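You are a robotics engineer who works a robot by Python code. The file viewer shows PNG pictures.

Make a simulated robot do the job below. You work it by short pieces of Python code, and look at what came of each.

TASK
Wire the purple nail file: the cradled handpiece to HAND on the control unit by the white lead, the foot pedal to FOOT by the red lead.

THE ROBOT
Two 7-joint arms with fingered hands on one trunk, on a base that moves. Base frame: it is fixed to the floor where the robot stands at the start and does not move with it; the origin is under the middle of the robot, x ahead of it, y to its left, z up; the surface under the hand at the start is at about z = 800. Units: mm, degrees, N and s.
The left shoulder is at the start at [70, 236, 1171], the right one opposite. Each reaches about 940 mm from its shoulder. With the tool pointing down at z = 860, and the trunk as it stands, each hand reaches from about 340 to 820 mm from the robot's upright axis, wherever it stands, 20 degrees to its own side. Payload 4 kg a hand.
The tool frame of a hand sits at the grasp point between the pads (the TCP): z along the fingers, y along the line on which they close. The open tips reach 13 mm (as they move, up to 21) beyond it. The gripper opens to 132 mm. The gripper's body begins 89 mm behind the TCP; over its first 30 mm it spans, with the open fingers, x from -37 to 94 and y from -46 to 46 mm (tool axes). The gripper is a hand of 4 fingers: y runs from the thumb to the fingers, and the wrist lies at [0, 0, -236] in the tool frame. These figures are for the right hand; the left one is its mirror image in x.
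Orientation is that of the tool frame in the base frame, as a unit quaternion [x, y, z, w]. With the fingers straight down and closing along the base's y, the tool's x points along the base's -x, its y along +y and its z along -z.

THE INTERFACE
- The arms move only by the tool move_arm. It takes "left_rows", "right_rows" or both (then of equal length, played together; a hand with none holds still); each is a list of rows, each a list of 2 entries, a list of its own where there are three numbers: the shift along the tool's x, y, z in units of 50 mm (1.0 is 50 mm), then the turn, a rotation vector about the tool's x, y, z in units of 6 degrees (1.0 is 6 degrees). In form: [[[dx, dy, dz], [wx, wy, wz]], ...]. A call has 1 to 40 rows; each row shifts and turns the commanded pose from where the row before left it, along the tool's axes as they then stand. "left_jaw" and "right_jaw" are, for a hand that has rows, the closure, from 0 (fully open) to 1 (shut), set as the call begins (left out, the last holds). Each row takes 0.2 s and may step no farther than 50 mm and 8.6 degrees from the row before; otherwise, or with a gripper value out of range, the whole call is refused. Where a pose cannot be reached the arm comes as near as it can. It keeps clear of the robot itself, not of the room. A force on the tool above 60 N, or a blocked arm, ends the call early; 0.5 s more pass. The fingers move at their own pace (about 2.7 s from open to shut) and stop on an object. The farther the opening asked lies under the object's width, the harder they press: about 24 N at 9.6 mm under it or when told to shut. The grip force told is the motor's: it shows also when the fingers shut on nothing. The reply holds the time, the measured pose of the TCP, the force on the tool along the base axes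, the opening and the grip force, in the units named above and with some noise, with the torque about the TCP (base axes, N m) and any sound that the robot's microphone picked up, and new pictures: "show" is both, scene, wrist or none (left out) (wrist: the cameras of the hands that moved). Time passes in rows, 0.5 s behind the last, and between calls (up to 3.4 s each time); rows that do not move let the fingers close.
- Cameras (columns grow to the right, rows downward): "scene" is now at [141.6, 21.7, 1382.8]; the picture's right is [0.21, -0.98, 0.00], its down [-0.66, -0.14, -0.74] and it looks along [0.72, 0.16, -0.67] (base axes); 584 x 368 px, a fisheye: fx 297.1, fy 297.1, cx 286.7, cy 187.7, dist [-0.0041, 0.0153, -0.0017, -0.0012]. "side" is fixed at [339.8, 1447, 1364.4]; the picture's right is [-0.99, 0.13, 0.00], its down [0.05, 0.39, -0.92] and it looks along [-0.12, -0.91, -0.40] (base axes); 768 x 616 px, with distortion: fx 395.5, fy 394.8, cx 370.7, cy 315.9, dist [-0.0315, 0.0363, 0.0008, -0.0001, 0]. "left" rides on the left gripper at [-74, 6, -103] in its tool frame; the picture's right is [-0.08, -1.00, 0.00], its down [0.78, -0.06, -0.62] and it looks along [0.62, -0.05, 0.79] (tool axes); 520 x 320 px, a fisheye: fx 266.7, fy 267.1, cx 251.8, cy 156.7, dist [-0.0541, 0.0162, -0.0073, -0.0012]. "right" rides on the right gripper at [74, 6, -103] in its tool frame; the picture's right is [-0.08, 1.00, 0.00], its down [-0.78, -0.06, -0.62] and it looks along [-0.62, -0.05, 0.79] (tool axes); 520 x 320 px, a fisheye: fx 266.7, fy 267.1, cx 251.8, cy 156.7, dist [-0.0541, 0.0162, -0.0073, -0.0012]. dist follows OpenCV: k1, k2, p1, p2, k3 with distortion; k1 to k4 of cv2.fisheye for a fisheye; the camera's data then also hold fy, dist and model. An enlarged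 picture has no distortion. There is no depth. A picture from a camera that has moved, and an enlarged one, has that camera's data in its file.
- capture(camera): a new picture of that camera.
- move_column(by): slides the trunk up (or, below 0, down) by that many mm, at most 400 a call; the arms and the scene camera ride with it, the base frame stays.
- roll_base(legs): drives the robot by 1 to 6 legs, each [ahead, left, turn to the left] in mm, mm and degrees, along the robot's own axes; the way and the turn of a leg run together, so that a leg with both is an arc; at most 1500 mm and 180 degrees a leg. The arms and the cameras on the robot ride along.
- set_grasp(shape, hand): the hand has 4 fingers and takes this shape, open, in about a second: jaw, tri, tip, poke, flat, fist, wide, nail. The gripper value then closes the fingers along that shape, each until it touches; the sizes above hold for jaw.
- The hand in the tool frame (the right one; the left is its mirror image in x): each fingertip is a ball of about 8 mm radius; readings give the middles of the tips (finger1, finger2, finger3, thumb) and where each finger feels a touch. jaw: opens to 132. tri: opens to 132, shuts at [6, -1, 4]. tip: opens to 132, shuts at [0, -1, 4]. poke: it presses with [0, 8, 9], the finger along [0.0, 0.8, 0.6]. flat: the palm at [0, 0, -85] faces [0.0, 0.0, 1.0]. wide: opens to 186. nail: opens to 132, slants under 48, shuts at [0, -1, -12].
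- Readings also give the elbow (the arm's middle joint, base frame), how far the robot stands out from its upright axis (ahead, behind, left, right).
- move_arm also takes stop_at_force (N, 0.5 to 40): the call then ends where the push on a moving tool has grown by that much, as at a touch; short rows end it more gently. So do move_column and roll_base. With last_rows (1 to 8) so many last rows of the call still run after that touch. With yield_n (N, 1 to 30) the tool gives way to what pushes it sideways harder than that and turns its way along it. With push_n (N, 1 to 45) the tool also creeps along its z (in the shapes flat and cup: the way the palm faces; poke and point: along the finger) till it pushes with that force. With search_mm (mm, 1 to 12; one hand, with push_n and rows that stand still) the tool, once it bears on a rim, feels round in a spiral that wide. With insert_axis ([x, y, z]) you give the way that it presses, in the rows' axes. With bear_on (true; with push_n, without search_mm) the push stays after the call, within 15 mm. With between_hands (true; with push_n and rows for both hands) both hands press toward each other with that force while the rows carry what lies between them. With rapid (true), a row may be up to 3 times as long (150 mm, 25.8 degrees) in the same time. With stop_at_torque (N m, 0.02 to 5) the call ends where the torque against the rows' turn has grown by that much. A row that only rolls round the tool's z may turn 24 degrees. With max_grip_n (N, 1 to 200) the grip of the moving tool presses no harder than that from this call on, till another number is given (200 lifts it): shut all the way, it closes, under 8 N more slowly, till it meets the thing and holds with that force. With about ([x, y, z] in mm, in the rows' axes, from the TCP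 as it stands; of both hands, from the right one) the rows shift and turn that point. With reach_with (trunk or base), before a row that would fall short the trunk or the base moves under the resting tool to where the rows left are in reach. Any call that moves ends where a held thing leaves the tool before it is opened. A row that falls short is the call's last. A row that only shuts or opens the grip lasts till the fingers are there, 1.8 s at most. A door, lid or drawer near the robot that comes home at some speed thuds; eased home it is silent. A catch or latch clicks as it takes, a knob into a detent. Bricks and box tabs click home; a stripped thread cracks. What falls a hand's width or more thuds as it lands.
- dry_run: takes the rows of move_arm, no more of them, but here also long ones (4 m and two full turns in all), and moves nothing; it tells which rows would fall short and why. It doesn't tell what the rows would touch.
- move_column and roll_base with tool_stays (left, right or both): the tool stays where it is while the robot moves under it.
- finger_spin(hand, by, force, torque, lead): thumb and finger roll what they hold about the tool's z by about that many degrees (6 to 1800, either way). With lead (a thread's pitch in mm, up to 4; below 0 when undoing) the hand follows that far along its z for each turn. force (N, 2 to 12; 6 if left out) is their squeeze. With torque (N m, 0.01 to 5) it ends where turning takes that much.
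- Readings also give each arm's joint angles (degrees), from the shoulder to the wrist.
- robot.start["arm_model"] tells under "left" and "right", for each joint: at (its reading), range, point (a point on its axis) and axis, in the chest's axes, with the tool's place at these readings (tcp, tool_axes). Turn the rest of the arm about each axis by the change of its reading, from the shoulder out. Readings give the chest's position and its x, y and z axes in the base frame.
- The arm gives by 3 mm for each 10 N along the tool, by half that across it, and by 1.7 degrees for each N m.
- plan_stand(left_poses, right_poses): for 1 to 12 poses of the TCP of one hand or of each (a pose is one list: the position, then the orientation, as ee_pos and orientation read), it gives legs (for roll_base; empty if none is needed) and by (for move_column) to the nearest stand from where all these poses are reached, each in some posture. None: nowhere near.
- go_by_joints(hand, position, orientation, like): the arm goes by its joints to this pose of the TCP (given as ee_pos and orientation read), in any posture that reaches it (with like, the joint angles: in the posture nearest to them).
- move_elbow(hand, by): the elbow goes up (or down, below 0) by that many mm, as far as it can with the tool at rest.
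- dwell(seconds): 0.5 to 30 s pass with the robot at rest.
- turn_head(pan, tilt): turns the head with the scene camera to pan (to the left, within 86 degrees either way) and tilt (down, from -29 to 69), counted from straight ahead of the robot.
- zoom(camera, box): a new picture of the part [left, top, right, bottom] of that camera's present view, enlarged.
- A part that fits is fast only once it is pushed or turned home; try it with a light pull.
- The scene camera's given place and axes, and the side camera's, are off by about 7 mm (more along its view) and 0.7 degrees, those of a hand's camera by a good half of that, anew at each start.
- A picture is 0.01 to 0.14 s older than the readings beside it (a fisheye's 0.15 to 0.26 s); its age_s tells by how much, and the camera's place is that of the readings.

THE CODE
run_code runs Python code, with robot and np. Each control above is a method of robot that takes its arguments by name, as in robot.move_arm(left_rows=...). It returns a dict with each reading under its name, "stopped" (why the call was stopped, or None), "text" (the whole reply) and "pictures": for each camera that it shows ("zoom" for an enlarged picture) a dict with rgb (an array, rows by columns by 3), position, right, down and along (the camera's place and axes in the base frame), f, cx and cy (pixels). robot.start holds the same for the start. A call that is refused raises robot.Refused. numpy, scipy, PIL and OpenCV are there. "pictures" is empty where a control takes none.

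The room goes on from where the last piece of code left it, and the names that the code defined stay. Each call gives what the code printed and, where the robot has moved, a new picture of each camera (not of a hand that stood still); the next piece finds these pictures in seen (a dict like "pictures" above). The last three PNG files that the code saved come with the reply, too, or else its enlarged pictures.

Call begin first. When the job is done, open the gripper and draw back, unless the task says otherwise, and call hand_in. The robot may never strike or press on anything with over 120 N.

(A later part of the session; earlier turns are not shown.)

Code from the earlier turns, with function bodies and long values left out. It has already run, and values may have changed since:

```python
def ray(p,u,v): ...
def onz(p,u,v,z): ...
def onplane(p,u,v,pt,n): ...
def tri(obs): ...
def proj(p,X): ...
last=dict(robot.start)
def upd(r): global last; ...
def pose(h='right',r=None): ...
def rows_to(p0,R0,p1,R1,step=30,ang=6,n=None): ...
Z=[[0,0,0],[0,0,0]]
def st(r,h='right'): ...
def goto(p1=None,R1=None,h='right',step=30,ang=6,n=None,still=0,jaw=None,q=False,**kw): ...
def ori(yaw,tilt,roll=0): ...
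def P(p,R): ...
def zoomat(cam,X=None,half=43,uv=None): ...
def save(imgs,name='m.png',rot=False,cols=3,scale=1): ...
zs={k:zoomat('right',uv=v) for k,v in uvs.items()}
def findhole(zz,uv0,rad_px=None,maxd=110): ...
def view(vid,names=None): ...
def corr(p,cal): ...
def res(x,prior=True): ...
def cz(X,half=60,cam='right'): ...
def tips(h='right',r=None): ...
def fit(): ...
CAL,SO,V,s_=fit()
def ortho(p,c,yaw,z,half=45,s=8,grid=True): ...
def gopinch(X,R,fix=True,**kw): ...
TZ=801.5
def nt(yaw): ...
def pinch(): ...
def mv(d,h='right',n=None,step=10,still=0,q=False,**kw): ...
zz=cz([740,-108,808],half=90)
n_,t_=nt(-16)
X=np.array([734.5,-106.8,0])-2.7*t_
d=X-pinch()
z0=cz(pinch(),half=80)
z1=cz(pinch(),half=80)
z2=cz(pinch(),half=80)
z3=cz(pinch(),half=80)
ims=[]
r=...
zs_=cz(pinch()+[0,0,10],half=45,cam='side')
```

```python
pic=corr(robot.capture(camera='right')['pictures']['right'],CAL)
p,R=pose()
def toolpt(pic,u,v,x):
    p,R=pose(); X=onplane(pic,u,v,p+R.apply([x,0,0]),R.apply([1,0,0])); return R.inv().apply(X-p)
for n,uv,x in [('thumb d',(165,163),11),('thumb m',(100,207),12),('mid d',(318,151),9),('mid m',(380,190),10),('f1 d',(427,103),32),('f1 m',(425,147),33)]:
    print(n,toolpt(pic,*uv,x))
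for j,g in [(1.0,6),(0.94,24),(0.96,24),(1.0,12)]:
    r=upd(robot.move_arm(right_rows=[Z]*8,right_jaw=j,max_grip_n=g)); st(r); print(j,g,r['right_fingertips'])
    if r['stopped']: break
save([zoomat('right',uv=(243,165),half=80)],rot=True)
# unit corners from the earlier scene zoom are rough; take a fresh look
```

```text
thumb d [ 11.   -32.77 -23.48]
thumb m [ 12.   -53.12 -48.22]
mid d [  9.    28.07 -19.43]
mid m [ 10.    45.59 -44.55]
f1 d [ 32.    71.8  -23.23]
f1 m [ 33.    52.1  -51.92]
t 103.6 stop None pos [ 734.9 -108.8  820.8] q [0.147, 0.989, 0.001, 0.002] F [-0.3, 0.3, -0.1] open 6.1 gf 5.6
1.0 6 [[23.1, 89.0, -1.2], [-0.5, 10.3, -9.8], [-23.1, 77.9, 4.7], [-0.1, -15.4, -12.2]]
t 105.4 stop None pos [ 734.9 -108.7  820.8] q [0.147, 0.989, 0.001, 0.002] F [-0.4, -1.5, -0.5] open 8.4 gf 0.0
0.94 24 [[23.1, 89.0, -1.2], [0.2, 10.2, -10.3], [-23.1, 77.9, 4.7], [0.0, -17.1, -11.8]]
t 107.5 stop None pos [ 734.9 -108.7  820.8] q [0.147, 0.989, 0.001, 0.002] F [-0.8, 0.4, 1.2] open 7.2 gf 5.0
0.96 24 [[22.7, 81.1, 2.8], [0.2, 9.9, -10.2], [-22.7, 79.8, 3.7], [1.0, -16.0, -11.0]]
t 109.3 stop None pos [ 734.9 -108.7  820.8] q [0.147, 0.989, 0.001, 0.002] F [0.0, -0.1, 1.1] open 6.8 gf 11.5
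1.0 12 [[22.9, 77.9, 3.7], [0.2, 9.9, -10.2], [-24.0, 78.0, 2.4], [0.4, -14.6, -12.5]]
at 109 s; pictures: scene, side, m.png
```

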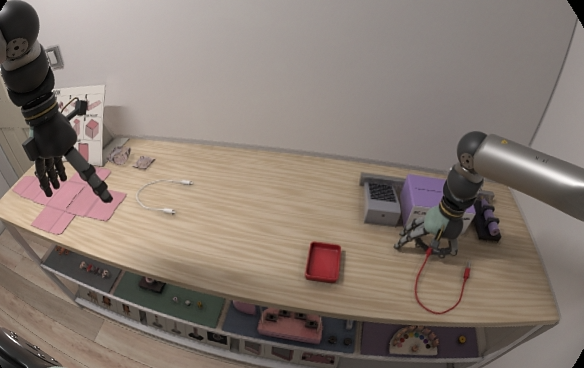

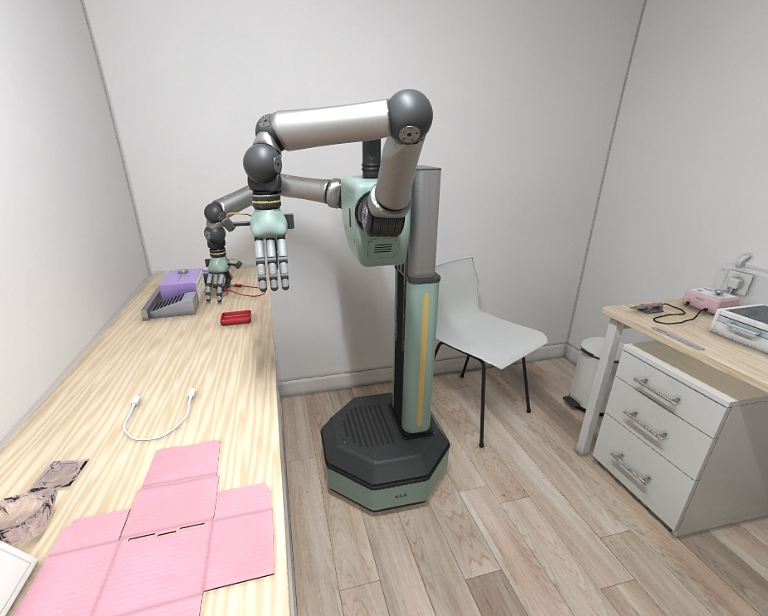

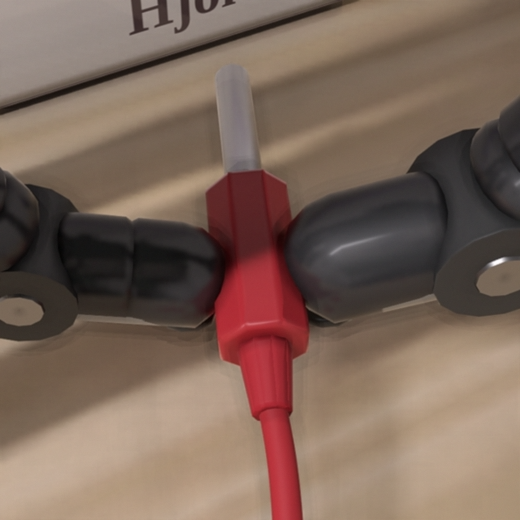

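```python
r=upd(robot.move_arm(right_rows=[Z]*3,right_jaw=1.0,max_grip_n=20))
S=robot.capture(camera='scene')['pictures']['scene']
for uv in [(312,241),(341,244),(339,281),(305,277)]: print('tray',onz(S,*uv,818))
N_,T_=nt(6.73)
def nts(X): return np.array([X@N_,X@T_,X[2]])
for k in SO: print(k,nts(SO[k]))
zf={k:corr(v,CAL) for k,v in zs.items()}
for n,k,uv,ref in [('unit top L','DC',(950-520,467),'DC'),('unit bot L','DC',(878-520,137),'DC'),('unit top R','LAMP',(651-520,996-520),'LAMP'),('unit bot R','LAMP',(708-520,682-520),'LAMP'),('ped top L','pedal',(425,323),'pedal'),('ped top R','pedal',(66,353),'pedal'),('ped bot L','pedal',(345,167),'pedal')]:
    print(n,nts(onplane(zf[k],*uv,SO[ref],N_)))
```

```text
tray [681.98 186.33 818.  ]
tray [692.85 116.74 818.  ]
tray [590.32 101.27 818.  ]
tray [579.8  175.85 818.  ]
pedal [804.71 -74.55 841.15]
DC [ 806.35 -169.66  840.87]
HAND [ 806.45 -213.39  840.79]
FOOT [ 806.36 -257.14  840.74]
LAMP [ 806.34 -300.98  840.63]
hp [ 793.48 -413.57  840.76]
unit top L [ 806.35 -141.99  888.45]
unit bot L [ 806.35 -141.92  806.56]
unit top R [ 806.34 -324.29  888.07]
unit bot R [ 806.34 -325.01  805.76]
ped top L [804.71 -31.05 858.36]
ped top R [ 804.71 -116.74  858.2 ]
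ped bot L [804.71 -31.21 803.92]
at 110 s; pictures: scene, side
```

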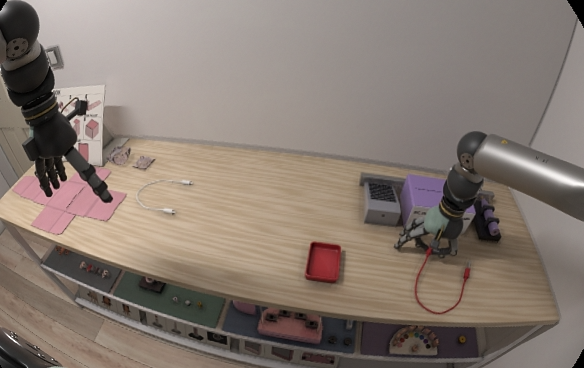

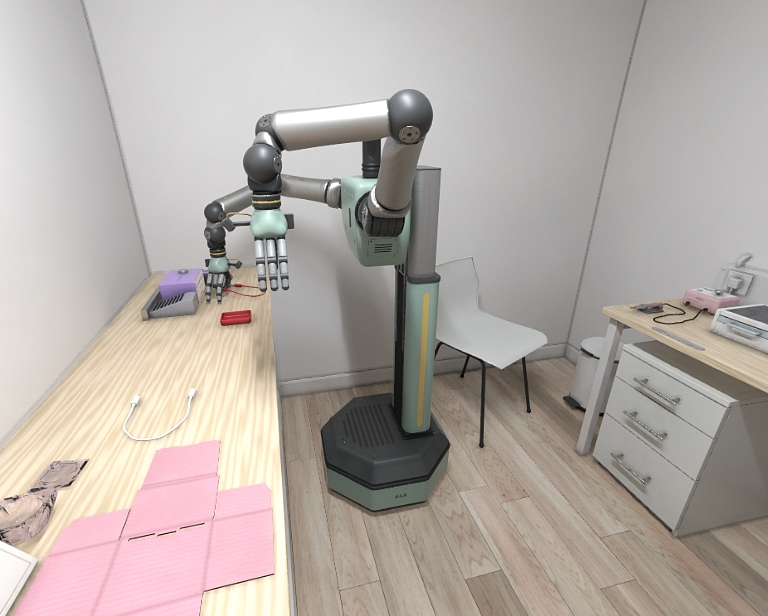

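```python
PIN=np.array([0,-2.0,-11.5])
gopinch([730,-100,840],ori(-10,0,6),fix=False,step=8)
gopinch([745,55,835],ori(12,0,13),fix=False,step=10,ang=2,still=2)
print(tips())
r=mv([0,0,-28],step=2,stop_at_force=2.5); print(pinch(),tips())
save([zoomat('right',uv=(243,165),half=110)],rot=True)
```

```text
t 111.0 stop None pos [730.5 -97.1 827.2] q [0.084, 0.995, 0.054, 0.003] F [0.1, -0.4, 0.6] open 6.1 gf 19.7
t 114.9 stop None pos [745.3  60.6 825.1] q [-0.103, 0.988, 0.112, -0.013] F [-0.2, -0.4, 0.2] open 6.1 gf 19.8
[[706.59 131.36 839.13]
 [743.61  67.77 837.26]
 [752.1  139.42 838.45]
 [748.98  44.74 833.87]]
t 118.3 stop stopped in row 14 (right hand): the force on the tool changed by as much as was asked; the commanded pose now lies on the row's line, as far along as the tool got pos [746.2  57.9 800.3] q [-0.102, 0.989, 0.11, -0.011] F [-0.3, 0.8, 0.5] open 6.1 gf 19.4
[747.11  53.52 811.08] [[707.61 128.82 813.9 ]
 [744.48  65.12 812.43]
 [753.15 136.76 813.38]
 [749.8   42.06 809.15]]
at 118 s; pictures: scene, right, side, m.png
```

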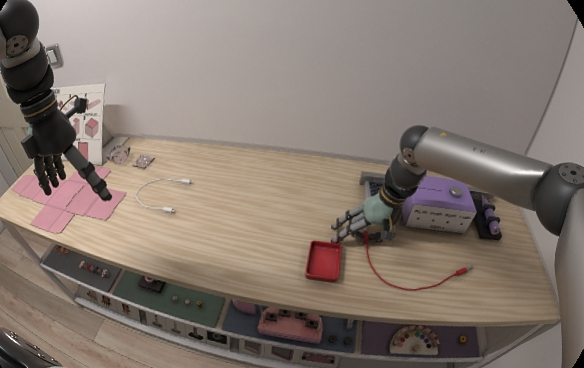

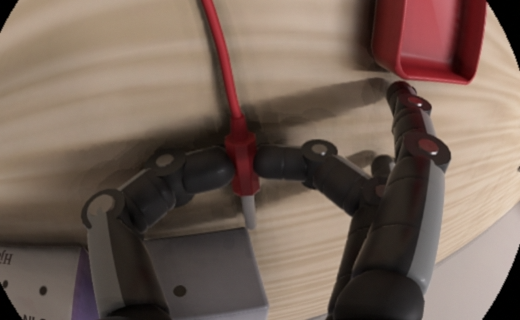

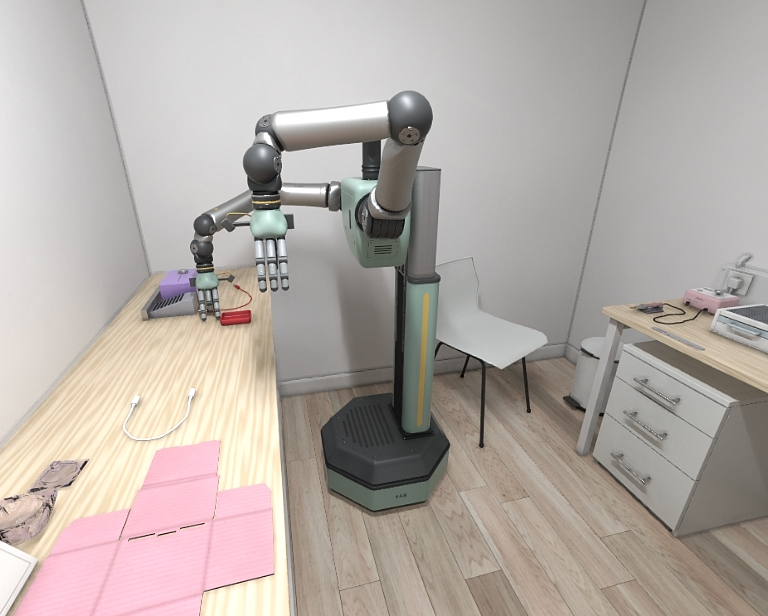

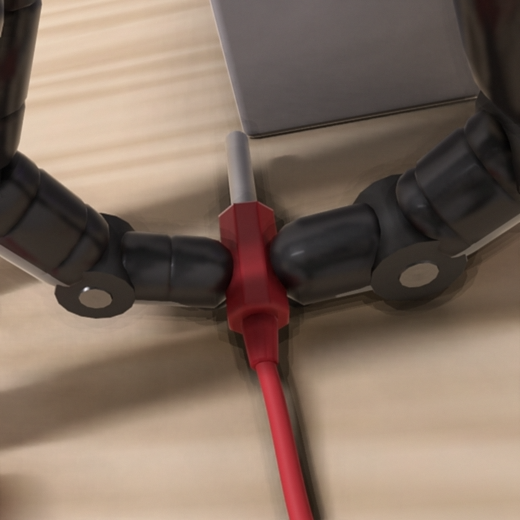

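```python
r=mv([0,0,0],n=1,still=5,jaw=0.81); print(r['right_fingertips'])
r=mv([0,0,60],step=10,still=1)
zz=cz([747,53,808],half=110)
zs1=cz([690,-225,807],half=40,cam='scene')
save([ortho(zz,[747,53],12,807),ortho(zs1,[690,-225],-55,807)])
```

```text
t 121.0 stop None pos [747.   59.8 802.5] q [-0.102, 0.989, 0.107, -0.01] F [0.9, -3.1, 5.4] open 26.3 gf 0.0
[[23.7, 101.9, -11.4], [0.5, 19.6, -10.5], [-23.5, 102.3, -11.4], [-1.2, -25.4, -12.0]]
t 123.4 stop None pos [745.9  59.8 859.8] q [-0.102, 0.989, 0.11, -0.011] F [-1.0, -0.4, 0.3] open 25.2 gf 0.1
at 123 s; pictures: scene, right, side, m.png
```

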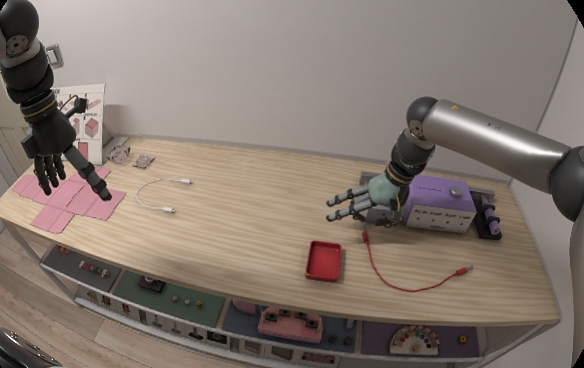

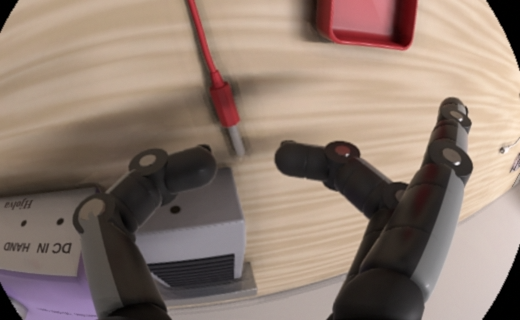

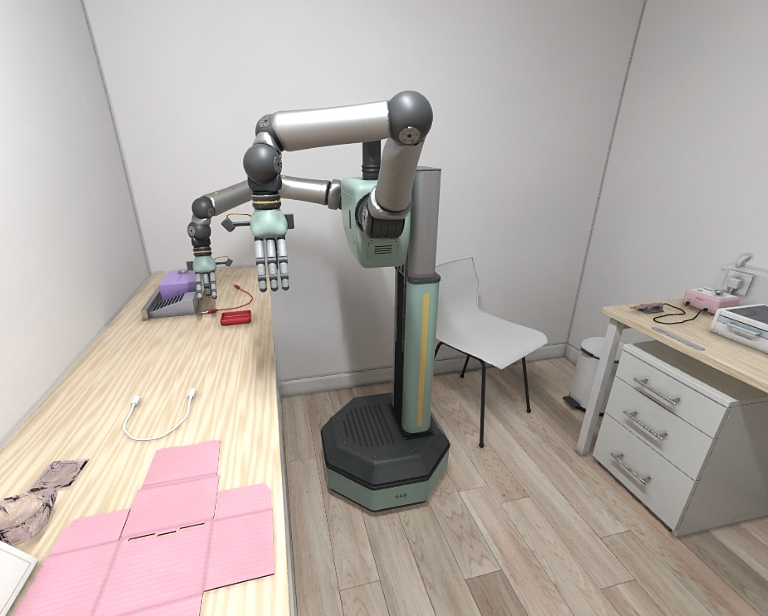

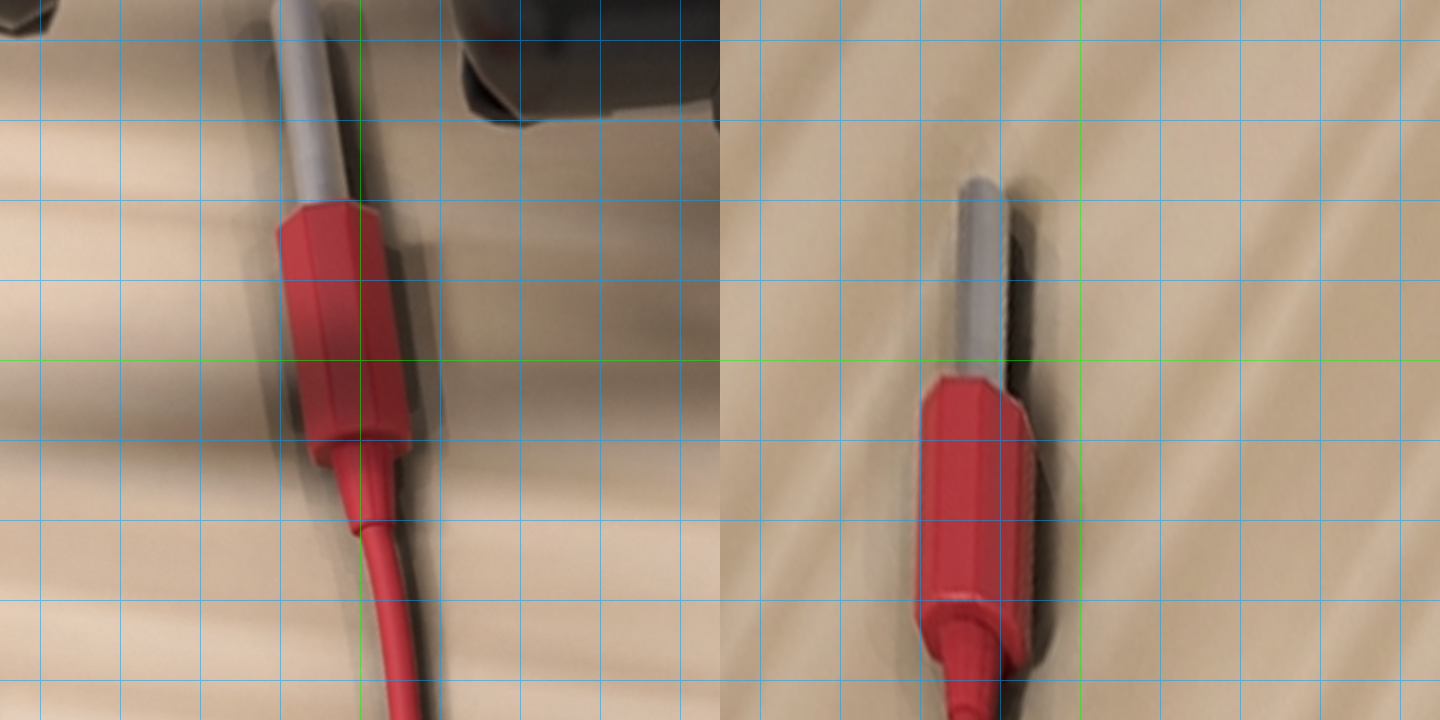

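```python
PIN=np.array([0,-1.0,-11.7])
def hover(c,yaw,dz=30,roll=0):
    gopinch([c[0],c[1],TZ+dz+9],ori(yaw,0,roll),fix=False,still=2)
    upd(robot.dwell(seconds=1.0))
    zz=cz([c[0],c[1],807],half=100)
    print('pinch',pinch(),last['right_joint angles'],last['right_elbow'])
    return zz
gopinch([700,-120,875],ori(-25,0,0),fix=False)
c=[689,-201]; yw=-56
zz=hover(c,yw)
save([zz['rgb'][::-1,::-1],ortho(zz,c,yw,807)])
```

```text
t 125.4 stop None pos [ 700.2 -120.7  863.5] q [0.218, 0.976, 0.002, 0.001] F [0.1, 0.1, 0.8] open 25.2 gf 0.1
t 127.7 stop None pos [ 688.4 -199.1  828.7] q [0.466, 0.885, 0.001, -0.003] F [-0.5, 0.7, -0.5] open 25.2 gf 0.1
pinch [ 687.53 -199.72  840.3 ] [104.0, 48.3, -116.6, 92.5, -73.6, 8.8, 103.9] [466.9, -364.2, 1218.7]
at 129 s; pictures: scene, right, side, m.png
```

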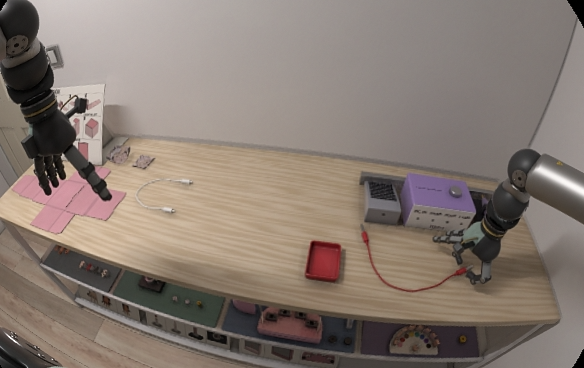

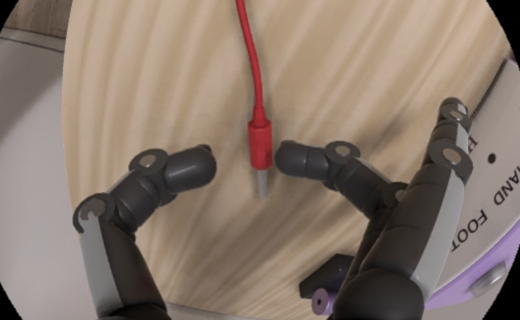

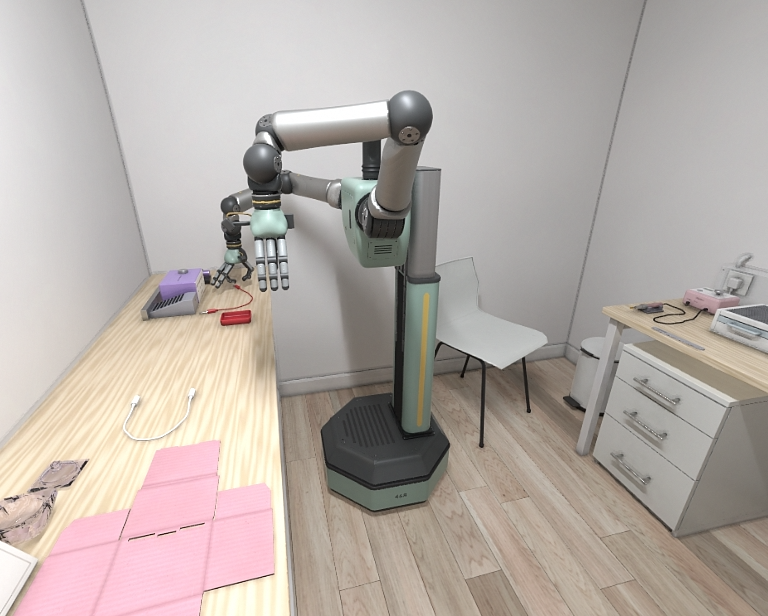

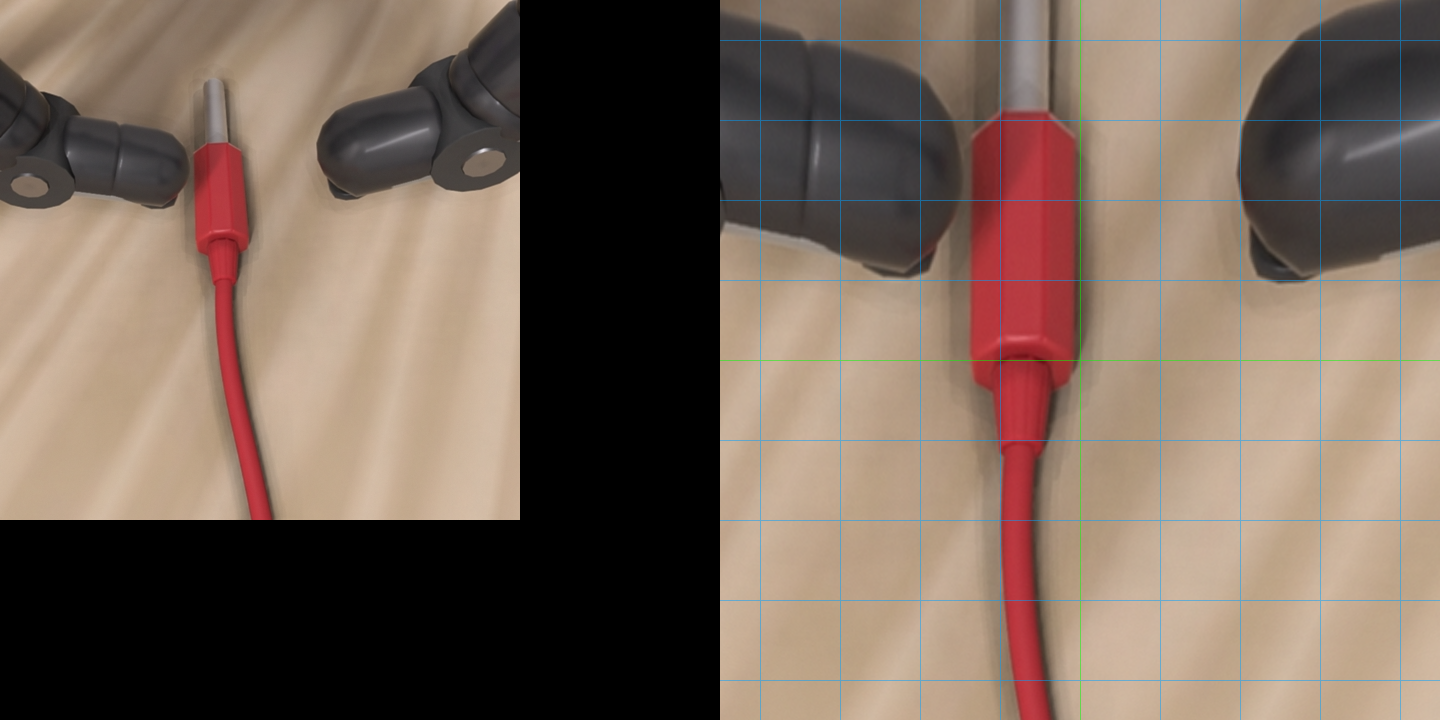

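```python
def pick(c,yaw,al,lat,dyaw=0,grip=20,lift=24,roll=0):
    n_,t_=nt(yaw); X=np.array([c[0],c[1],0.])+al*n_+lat*t_
    X[2]=TZ+20
    r=gopinch(X,ori(yaw+dyaw,0,roll),fix=False,step=8,still=2)
    z0=zoomat('right',uv=(243,160),half=80)
    r=mv([0,0,-16],step=1.5,stop_at_force=2.5,q=True); print('touch',pinch(),r['stopped'])
    r=upd(robot.move_arm(right_rows=[Z]*2,push_n=3))
    z1=zoomat('right',uv=(243,160),half=80)
    r=upd(robot.move_arm(right_rows=[Z]*8,right_jaw=1.0,max_grip_n=5,push_n=3)); st(r); print(r['right_fingertips'])
    r=upd(robot.move_arm(right_rows=[Z]*6,right_jaw=1.0,max_grip_n=grip)); st(r); print(r['right_fingertips'],r.get('right_touch'))
    z2=zoomat('right',uv=(243,160),half=80)
    r=mv([0,0,lift],step=6,still=3); print(r['right_fingertips'],r.get('right_touch'))
    z3=zoomat('right',uv=(243,160),half=80)
    save([z0,z1,z2,z3],rot=True,cols=2)
pick(c,yw,6,7.2,-1)
```

```text
t 129.8 stop None pos [ 698.5 -202.8  809.3] q [0.478, 0.878, 0.0, 0.001] F [0.2, -0.1, 0.7] open 25.2 gf 0.1
touch [ 700.04 -201.63  809.9 ] stopped in row 11 (right hand): the force on the tool changed by as much as was asked; the commanded pose now lies on the row's line, as far along as the tool got
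t 135.3 stop None pos [ 700.5 -201.5  798.9] q [0.481, 0.877, 0.006, 0.005] F [1.7, 0.9, 4.8] open 8.8 gf 4.7
[[22.6, 97.2, -6.6], [0.3, 10.8, -10.7], [-23.3, 97.1, -7.1], [0.1, -15.4, -13.8]]
t 136.6 stop None pos [ 701.1 -200.3  797.9] q [0.479, 0.878, 0.007, 0.009] F [2.3, 0.8, 5.6] open 6.7 gf 19.8
[[22.5, 95.2, -6.3], [-0.1, 9.7, -10.1], [-23.2, 94.7, -6.0], [0.3, -14.7, -13.6]] [[23.4, 94.8, 0.1], [-0.3, 4.5, -11.8], [-22.7, 95.1, 0.9], [0.7, -7.4, -13.5]]
t 138.1 stop None pos [ 702.2 -202.9  820.2] q [0.48, 0.878, 0.001, 0.002] F [-0.1, 0.1, -0.2] open 6.8 gf 20.2
[[22.7, 86.5, 0.5], [-0.1, 9.7, -10.1], [-23.3, 86.0, -0.7], [0.3, -14.7, -13.6]] [None, [-0.2, 5.4, -11.4], None, [-0.1, -7.3, -12.9]]
at 138 s; pictures: scene, right, side, m.png
```

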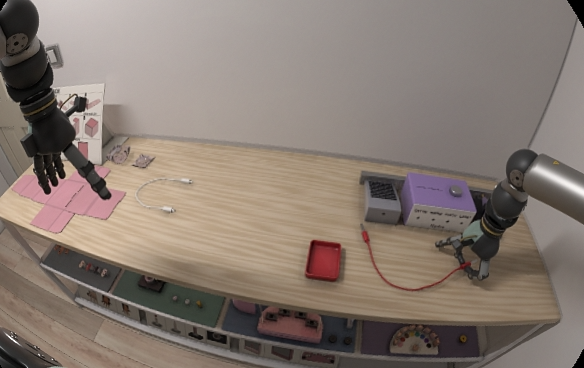

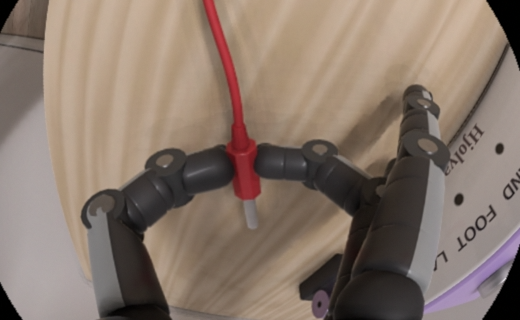

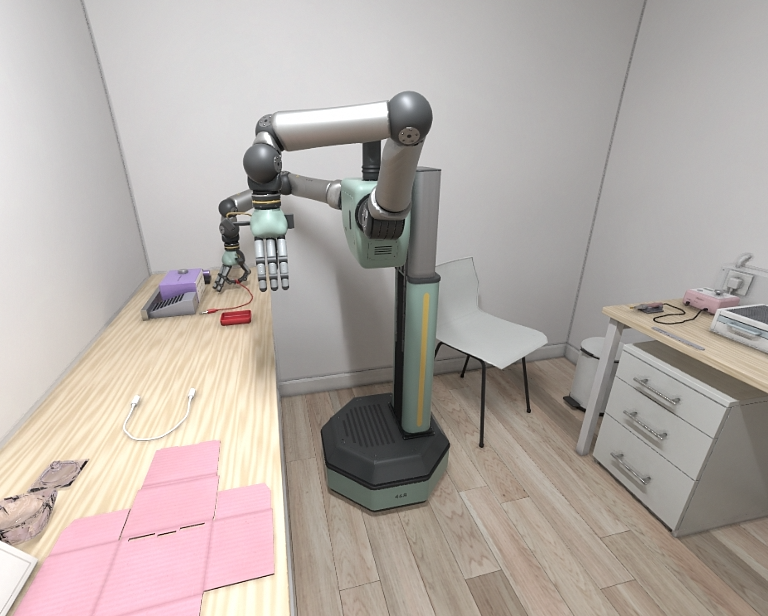

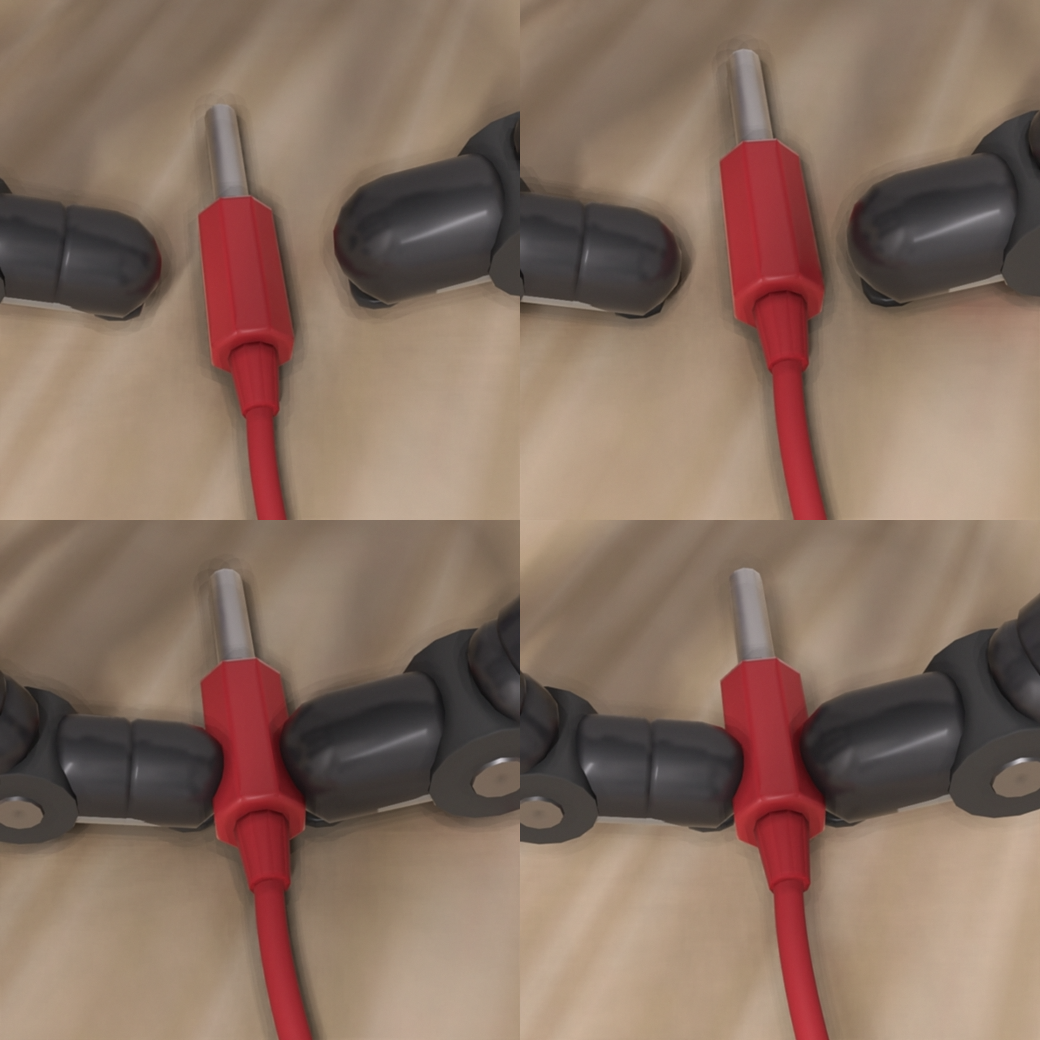

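```python
PIN=np.array([0,-2.0,-11.5])
gopinch([715,-60,835],ori(-8,0,11),fix=False,step=8,ang=2.5,still=2)
print(tips())
r=mv([0,0,-28],step=2,stop_at_force=2.0); print(pinch(),tips())
r=mv([0,0,1.5],n=1,still=5,jaw=0.81)
r=mv([0,0,70],step=10,still=1)
```

```text
t 142.8 stop None pos [713.7 -54.3 822.3] q [0.072, 0.993, 0.094, 0.006] F [0.0, -0.1, -0.3] open 6.7 gf 20.4
[[703.52  33.14 838.07]
 [714.92 -46.76 834.04]
 [748.94  25.8  839.08]
 [710.97 -71.07 832.9 ]]
t 145.9 stop stopped in row 13 (right hand): the force on the tool changed by as much as was asked; the commanded pose now lies on the row's line, as far along as the tool got pos [712.6 -55.3 799.2] q [0.072, 0.993, 0.094, 0.006] F [0.5, -0.3, 0.3] open 6.8 gf 19.9
[712.02 -59.38 810.12] [[702.42  32.14 814.97]
 [713.82 -47.76 810.94]
 [747.84  24.8  815.98]
 [709.87 -72.07 809.8 ]]
t 147.6 stop None pos [713.9 -55.1 801.6] q [0.072, 0.993, 0.094, 0.006] F [0.8, 0.8, -0.1] open 25.8 gf 0.1
t 149.5 stop None pos [713.8 -54.5 870.9] q [0.072, 0.993, 0.094, 0.006] F [0.6, 0.1, -0.2] open 25.8 gf 0.1
at 150 s; pictures: scene, right, side
```

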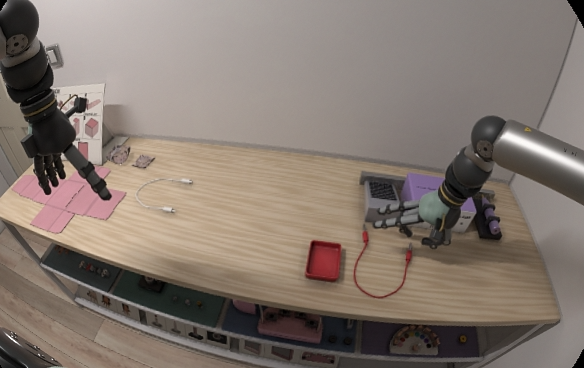

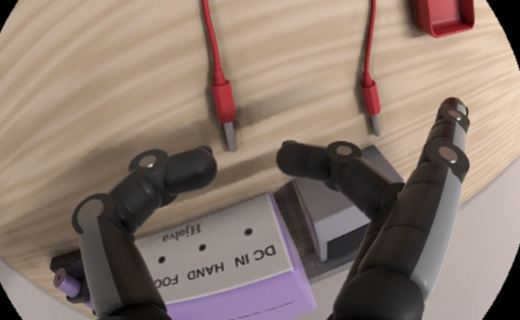

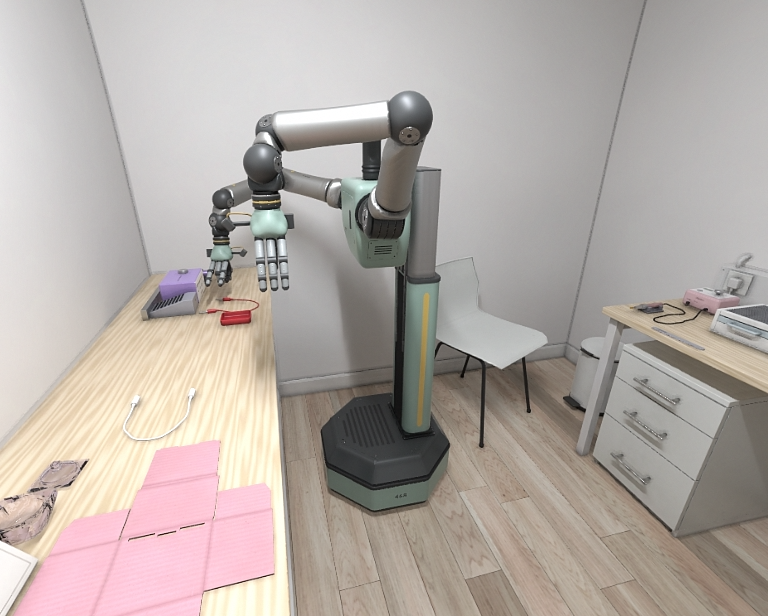

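```python
r=goto([660,-100,1050],ori(0,0,0),still=1); print(last['right_joint angles'],last['right_elbow'])
r=upd(robot.turn_head(pan=80,tilt=40))
save([r['pictures']['scene']],scale=2)
SL=r['pictures']['scene']
```

```text
t 151.7 stop None pos [ 659.8  -98.9 1050.2] q [0.001, 1.0, 0.0, -0.002] F [0.0, 0.6, 0.3] open 25.8 gf 0.0
[138.8, 31.6, -129.0, 99.0, -74.9, 38.1, 63.4] [432.7, -290.9, 1388.8]
at 154 s; pictures: scene, right, side, m.png
```

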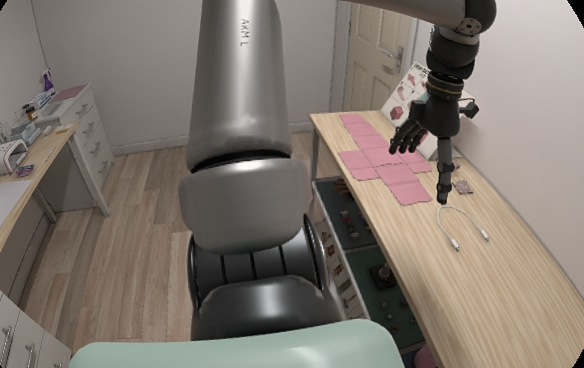

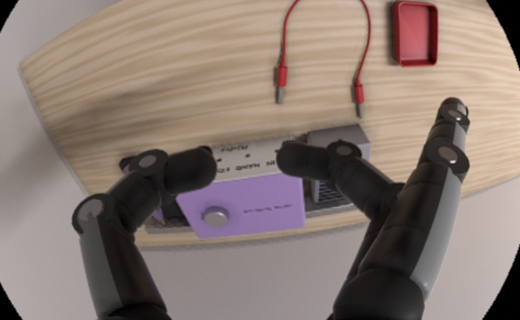

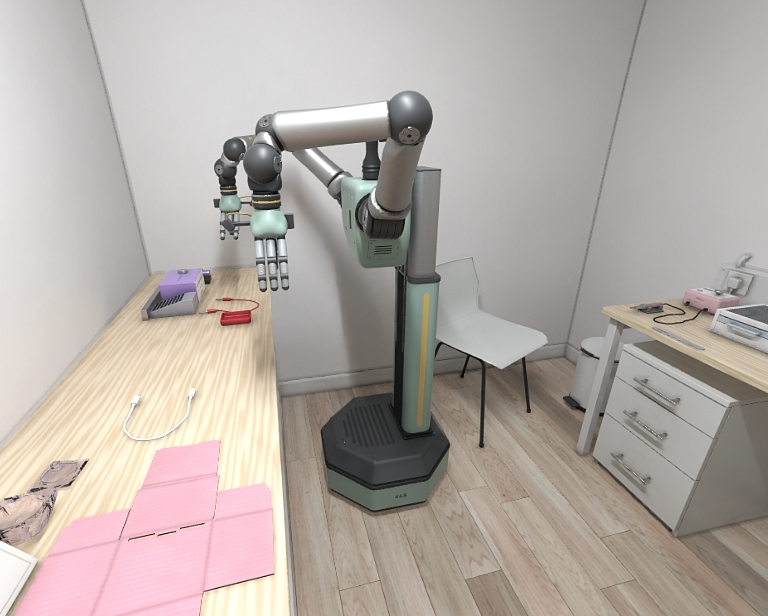

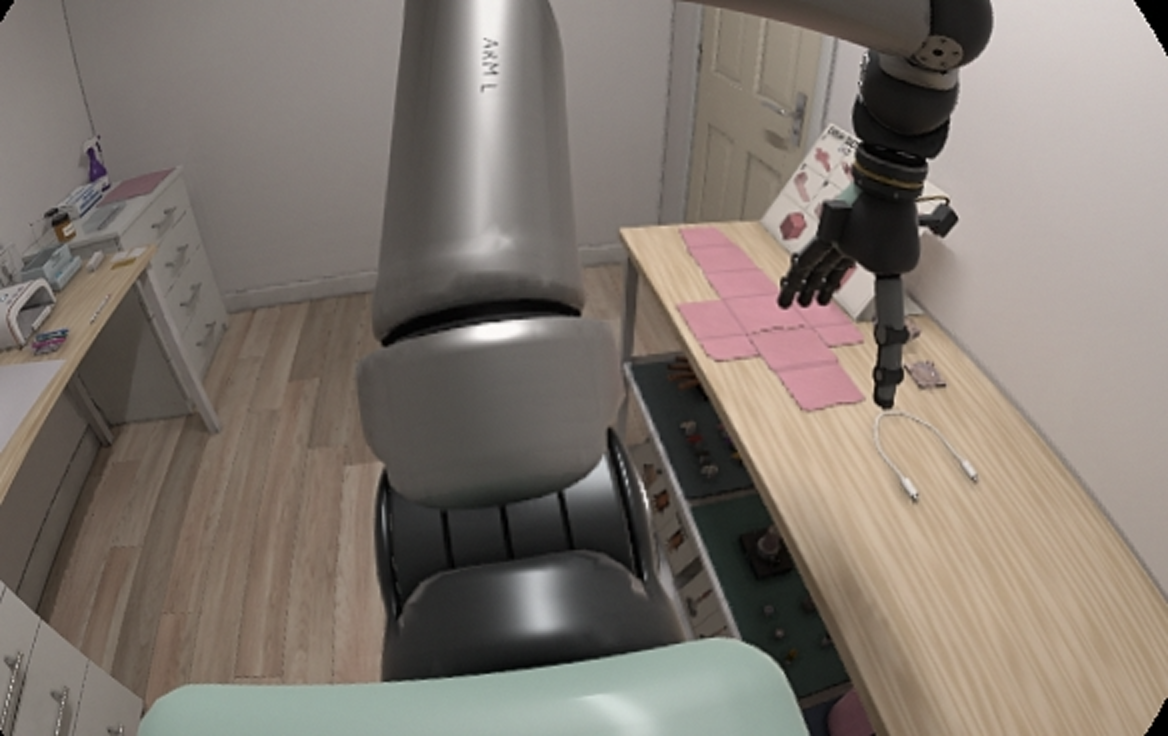

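```python
upd(robot.turn_head(pan=0,tilt=48))
r=upd(robot.roll_base(legs=[[-20,680,0]])); print(r['stopped'],r['robot x, y, heading']); st(r)
zs1=cz([664,593,807],half=40,cam='scene'); zs2=cz([788,607,807],half=40,cam='scene')
save([ortho(zs1,[664,593],-83,807),ortho(zs2,[788,607],-83,807)])
```

```text
None [20.9, 753.9, 5.8]
t 159.7 stop None pos [ 576.5  582.6 1050.5] q [-0.007, 1.0, -0.002, -0.002] F [-0.5, 0.3, -0.3] open 25.8 gf 0.0
at 160 s; pictures: scene, right, left, side, m.png
```

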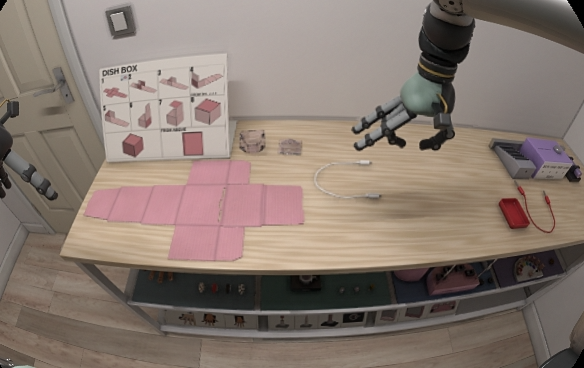

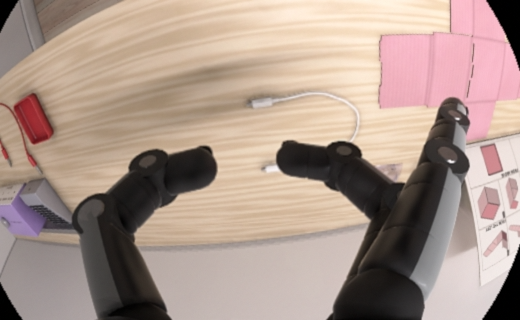

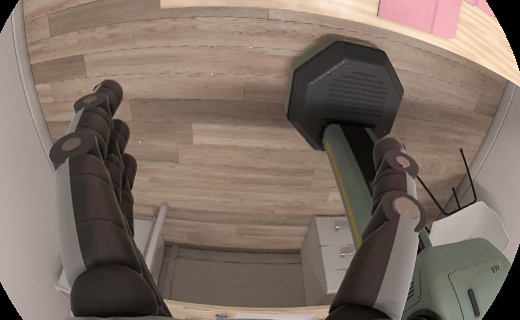

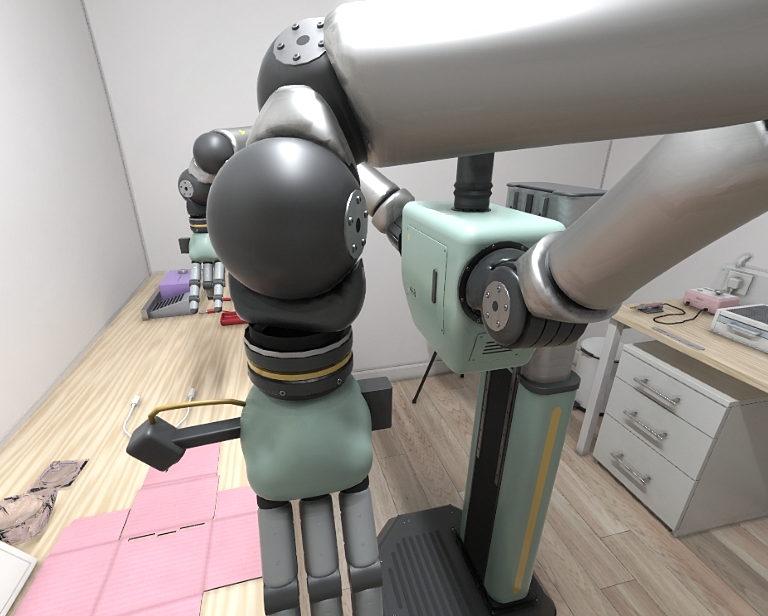

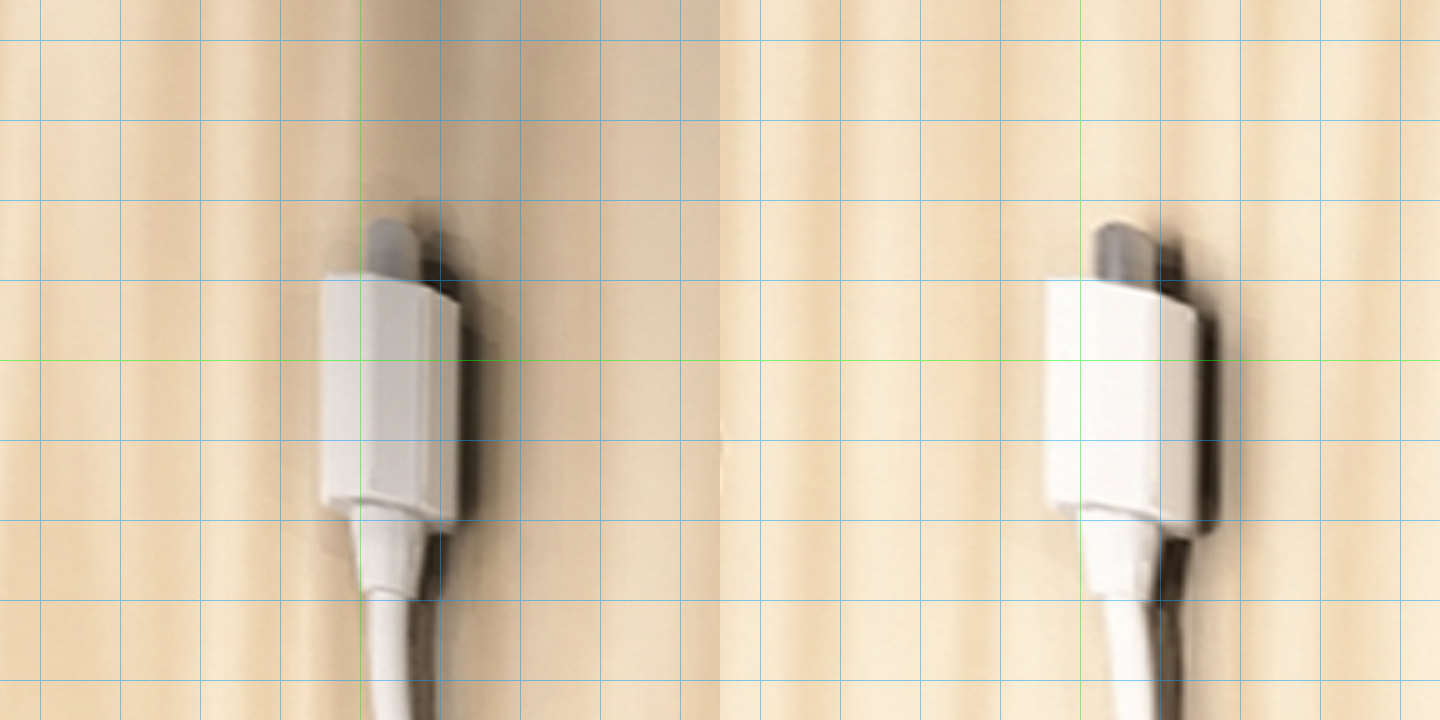

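```python
PIN=np.array([0,-1.0,-11.7])
n_,t_=nt(-83); c=(np.array([788,607,0])-10*n_-5*t_)[:2]; yw=-83; print(c)
p0,R0=pose()
rows=rows_to(p0,R0,np.array([c[0],c[1],830.]),ori(yw,0,0))
print(robot.dry_run(right_rows=rows)['text'])
gopinch([740,610,930],ori(yw,0,0),fix=False)
zz=hover(c,yw)
save([zz['rgb'][::-1,::-1],ortho(zz,c,yw,807)])
```

```text
[781.82 616.32]
right hand would fall short: row 14 (row 14: joint 3 at its end (1 is at the shoulder); short by 18.0 mm and 5.0 degrees; another posture of the arm reaches the last pose; with reach_with the robot looks for a place from which the rows are in reach)
right fingertips at the last pose, as now bent (base frame): [[880.0, 651.0, 842.0], [802.0, 619.0, 840.0], [887.0, 606.0, 842.0], [759.0, 613.0, 843.0]]
t 163.7 stop None pos [741.2 609.3 918.1] q [0.663, 0.748, 0.002, 0.002] F [0.4, 0.1, 0.1] open 25.8 gf 0.2
t 165.3 stop None pos [769.3 614.7 853. ] q [0.663, 0.748, 0.001, -0.004] F [-0.5, -0.2, 0.1] open 25.8 gf 0.0
pinch [768.46 614.6  864.9 ] [98.1, 1.1, -144.7, 28.1, -65.5, 51.5, 123.7] [459.3, 575.2, 1187.7]
at 166 s; pictures: scene, right, side, m.png
```

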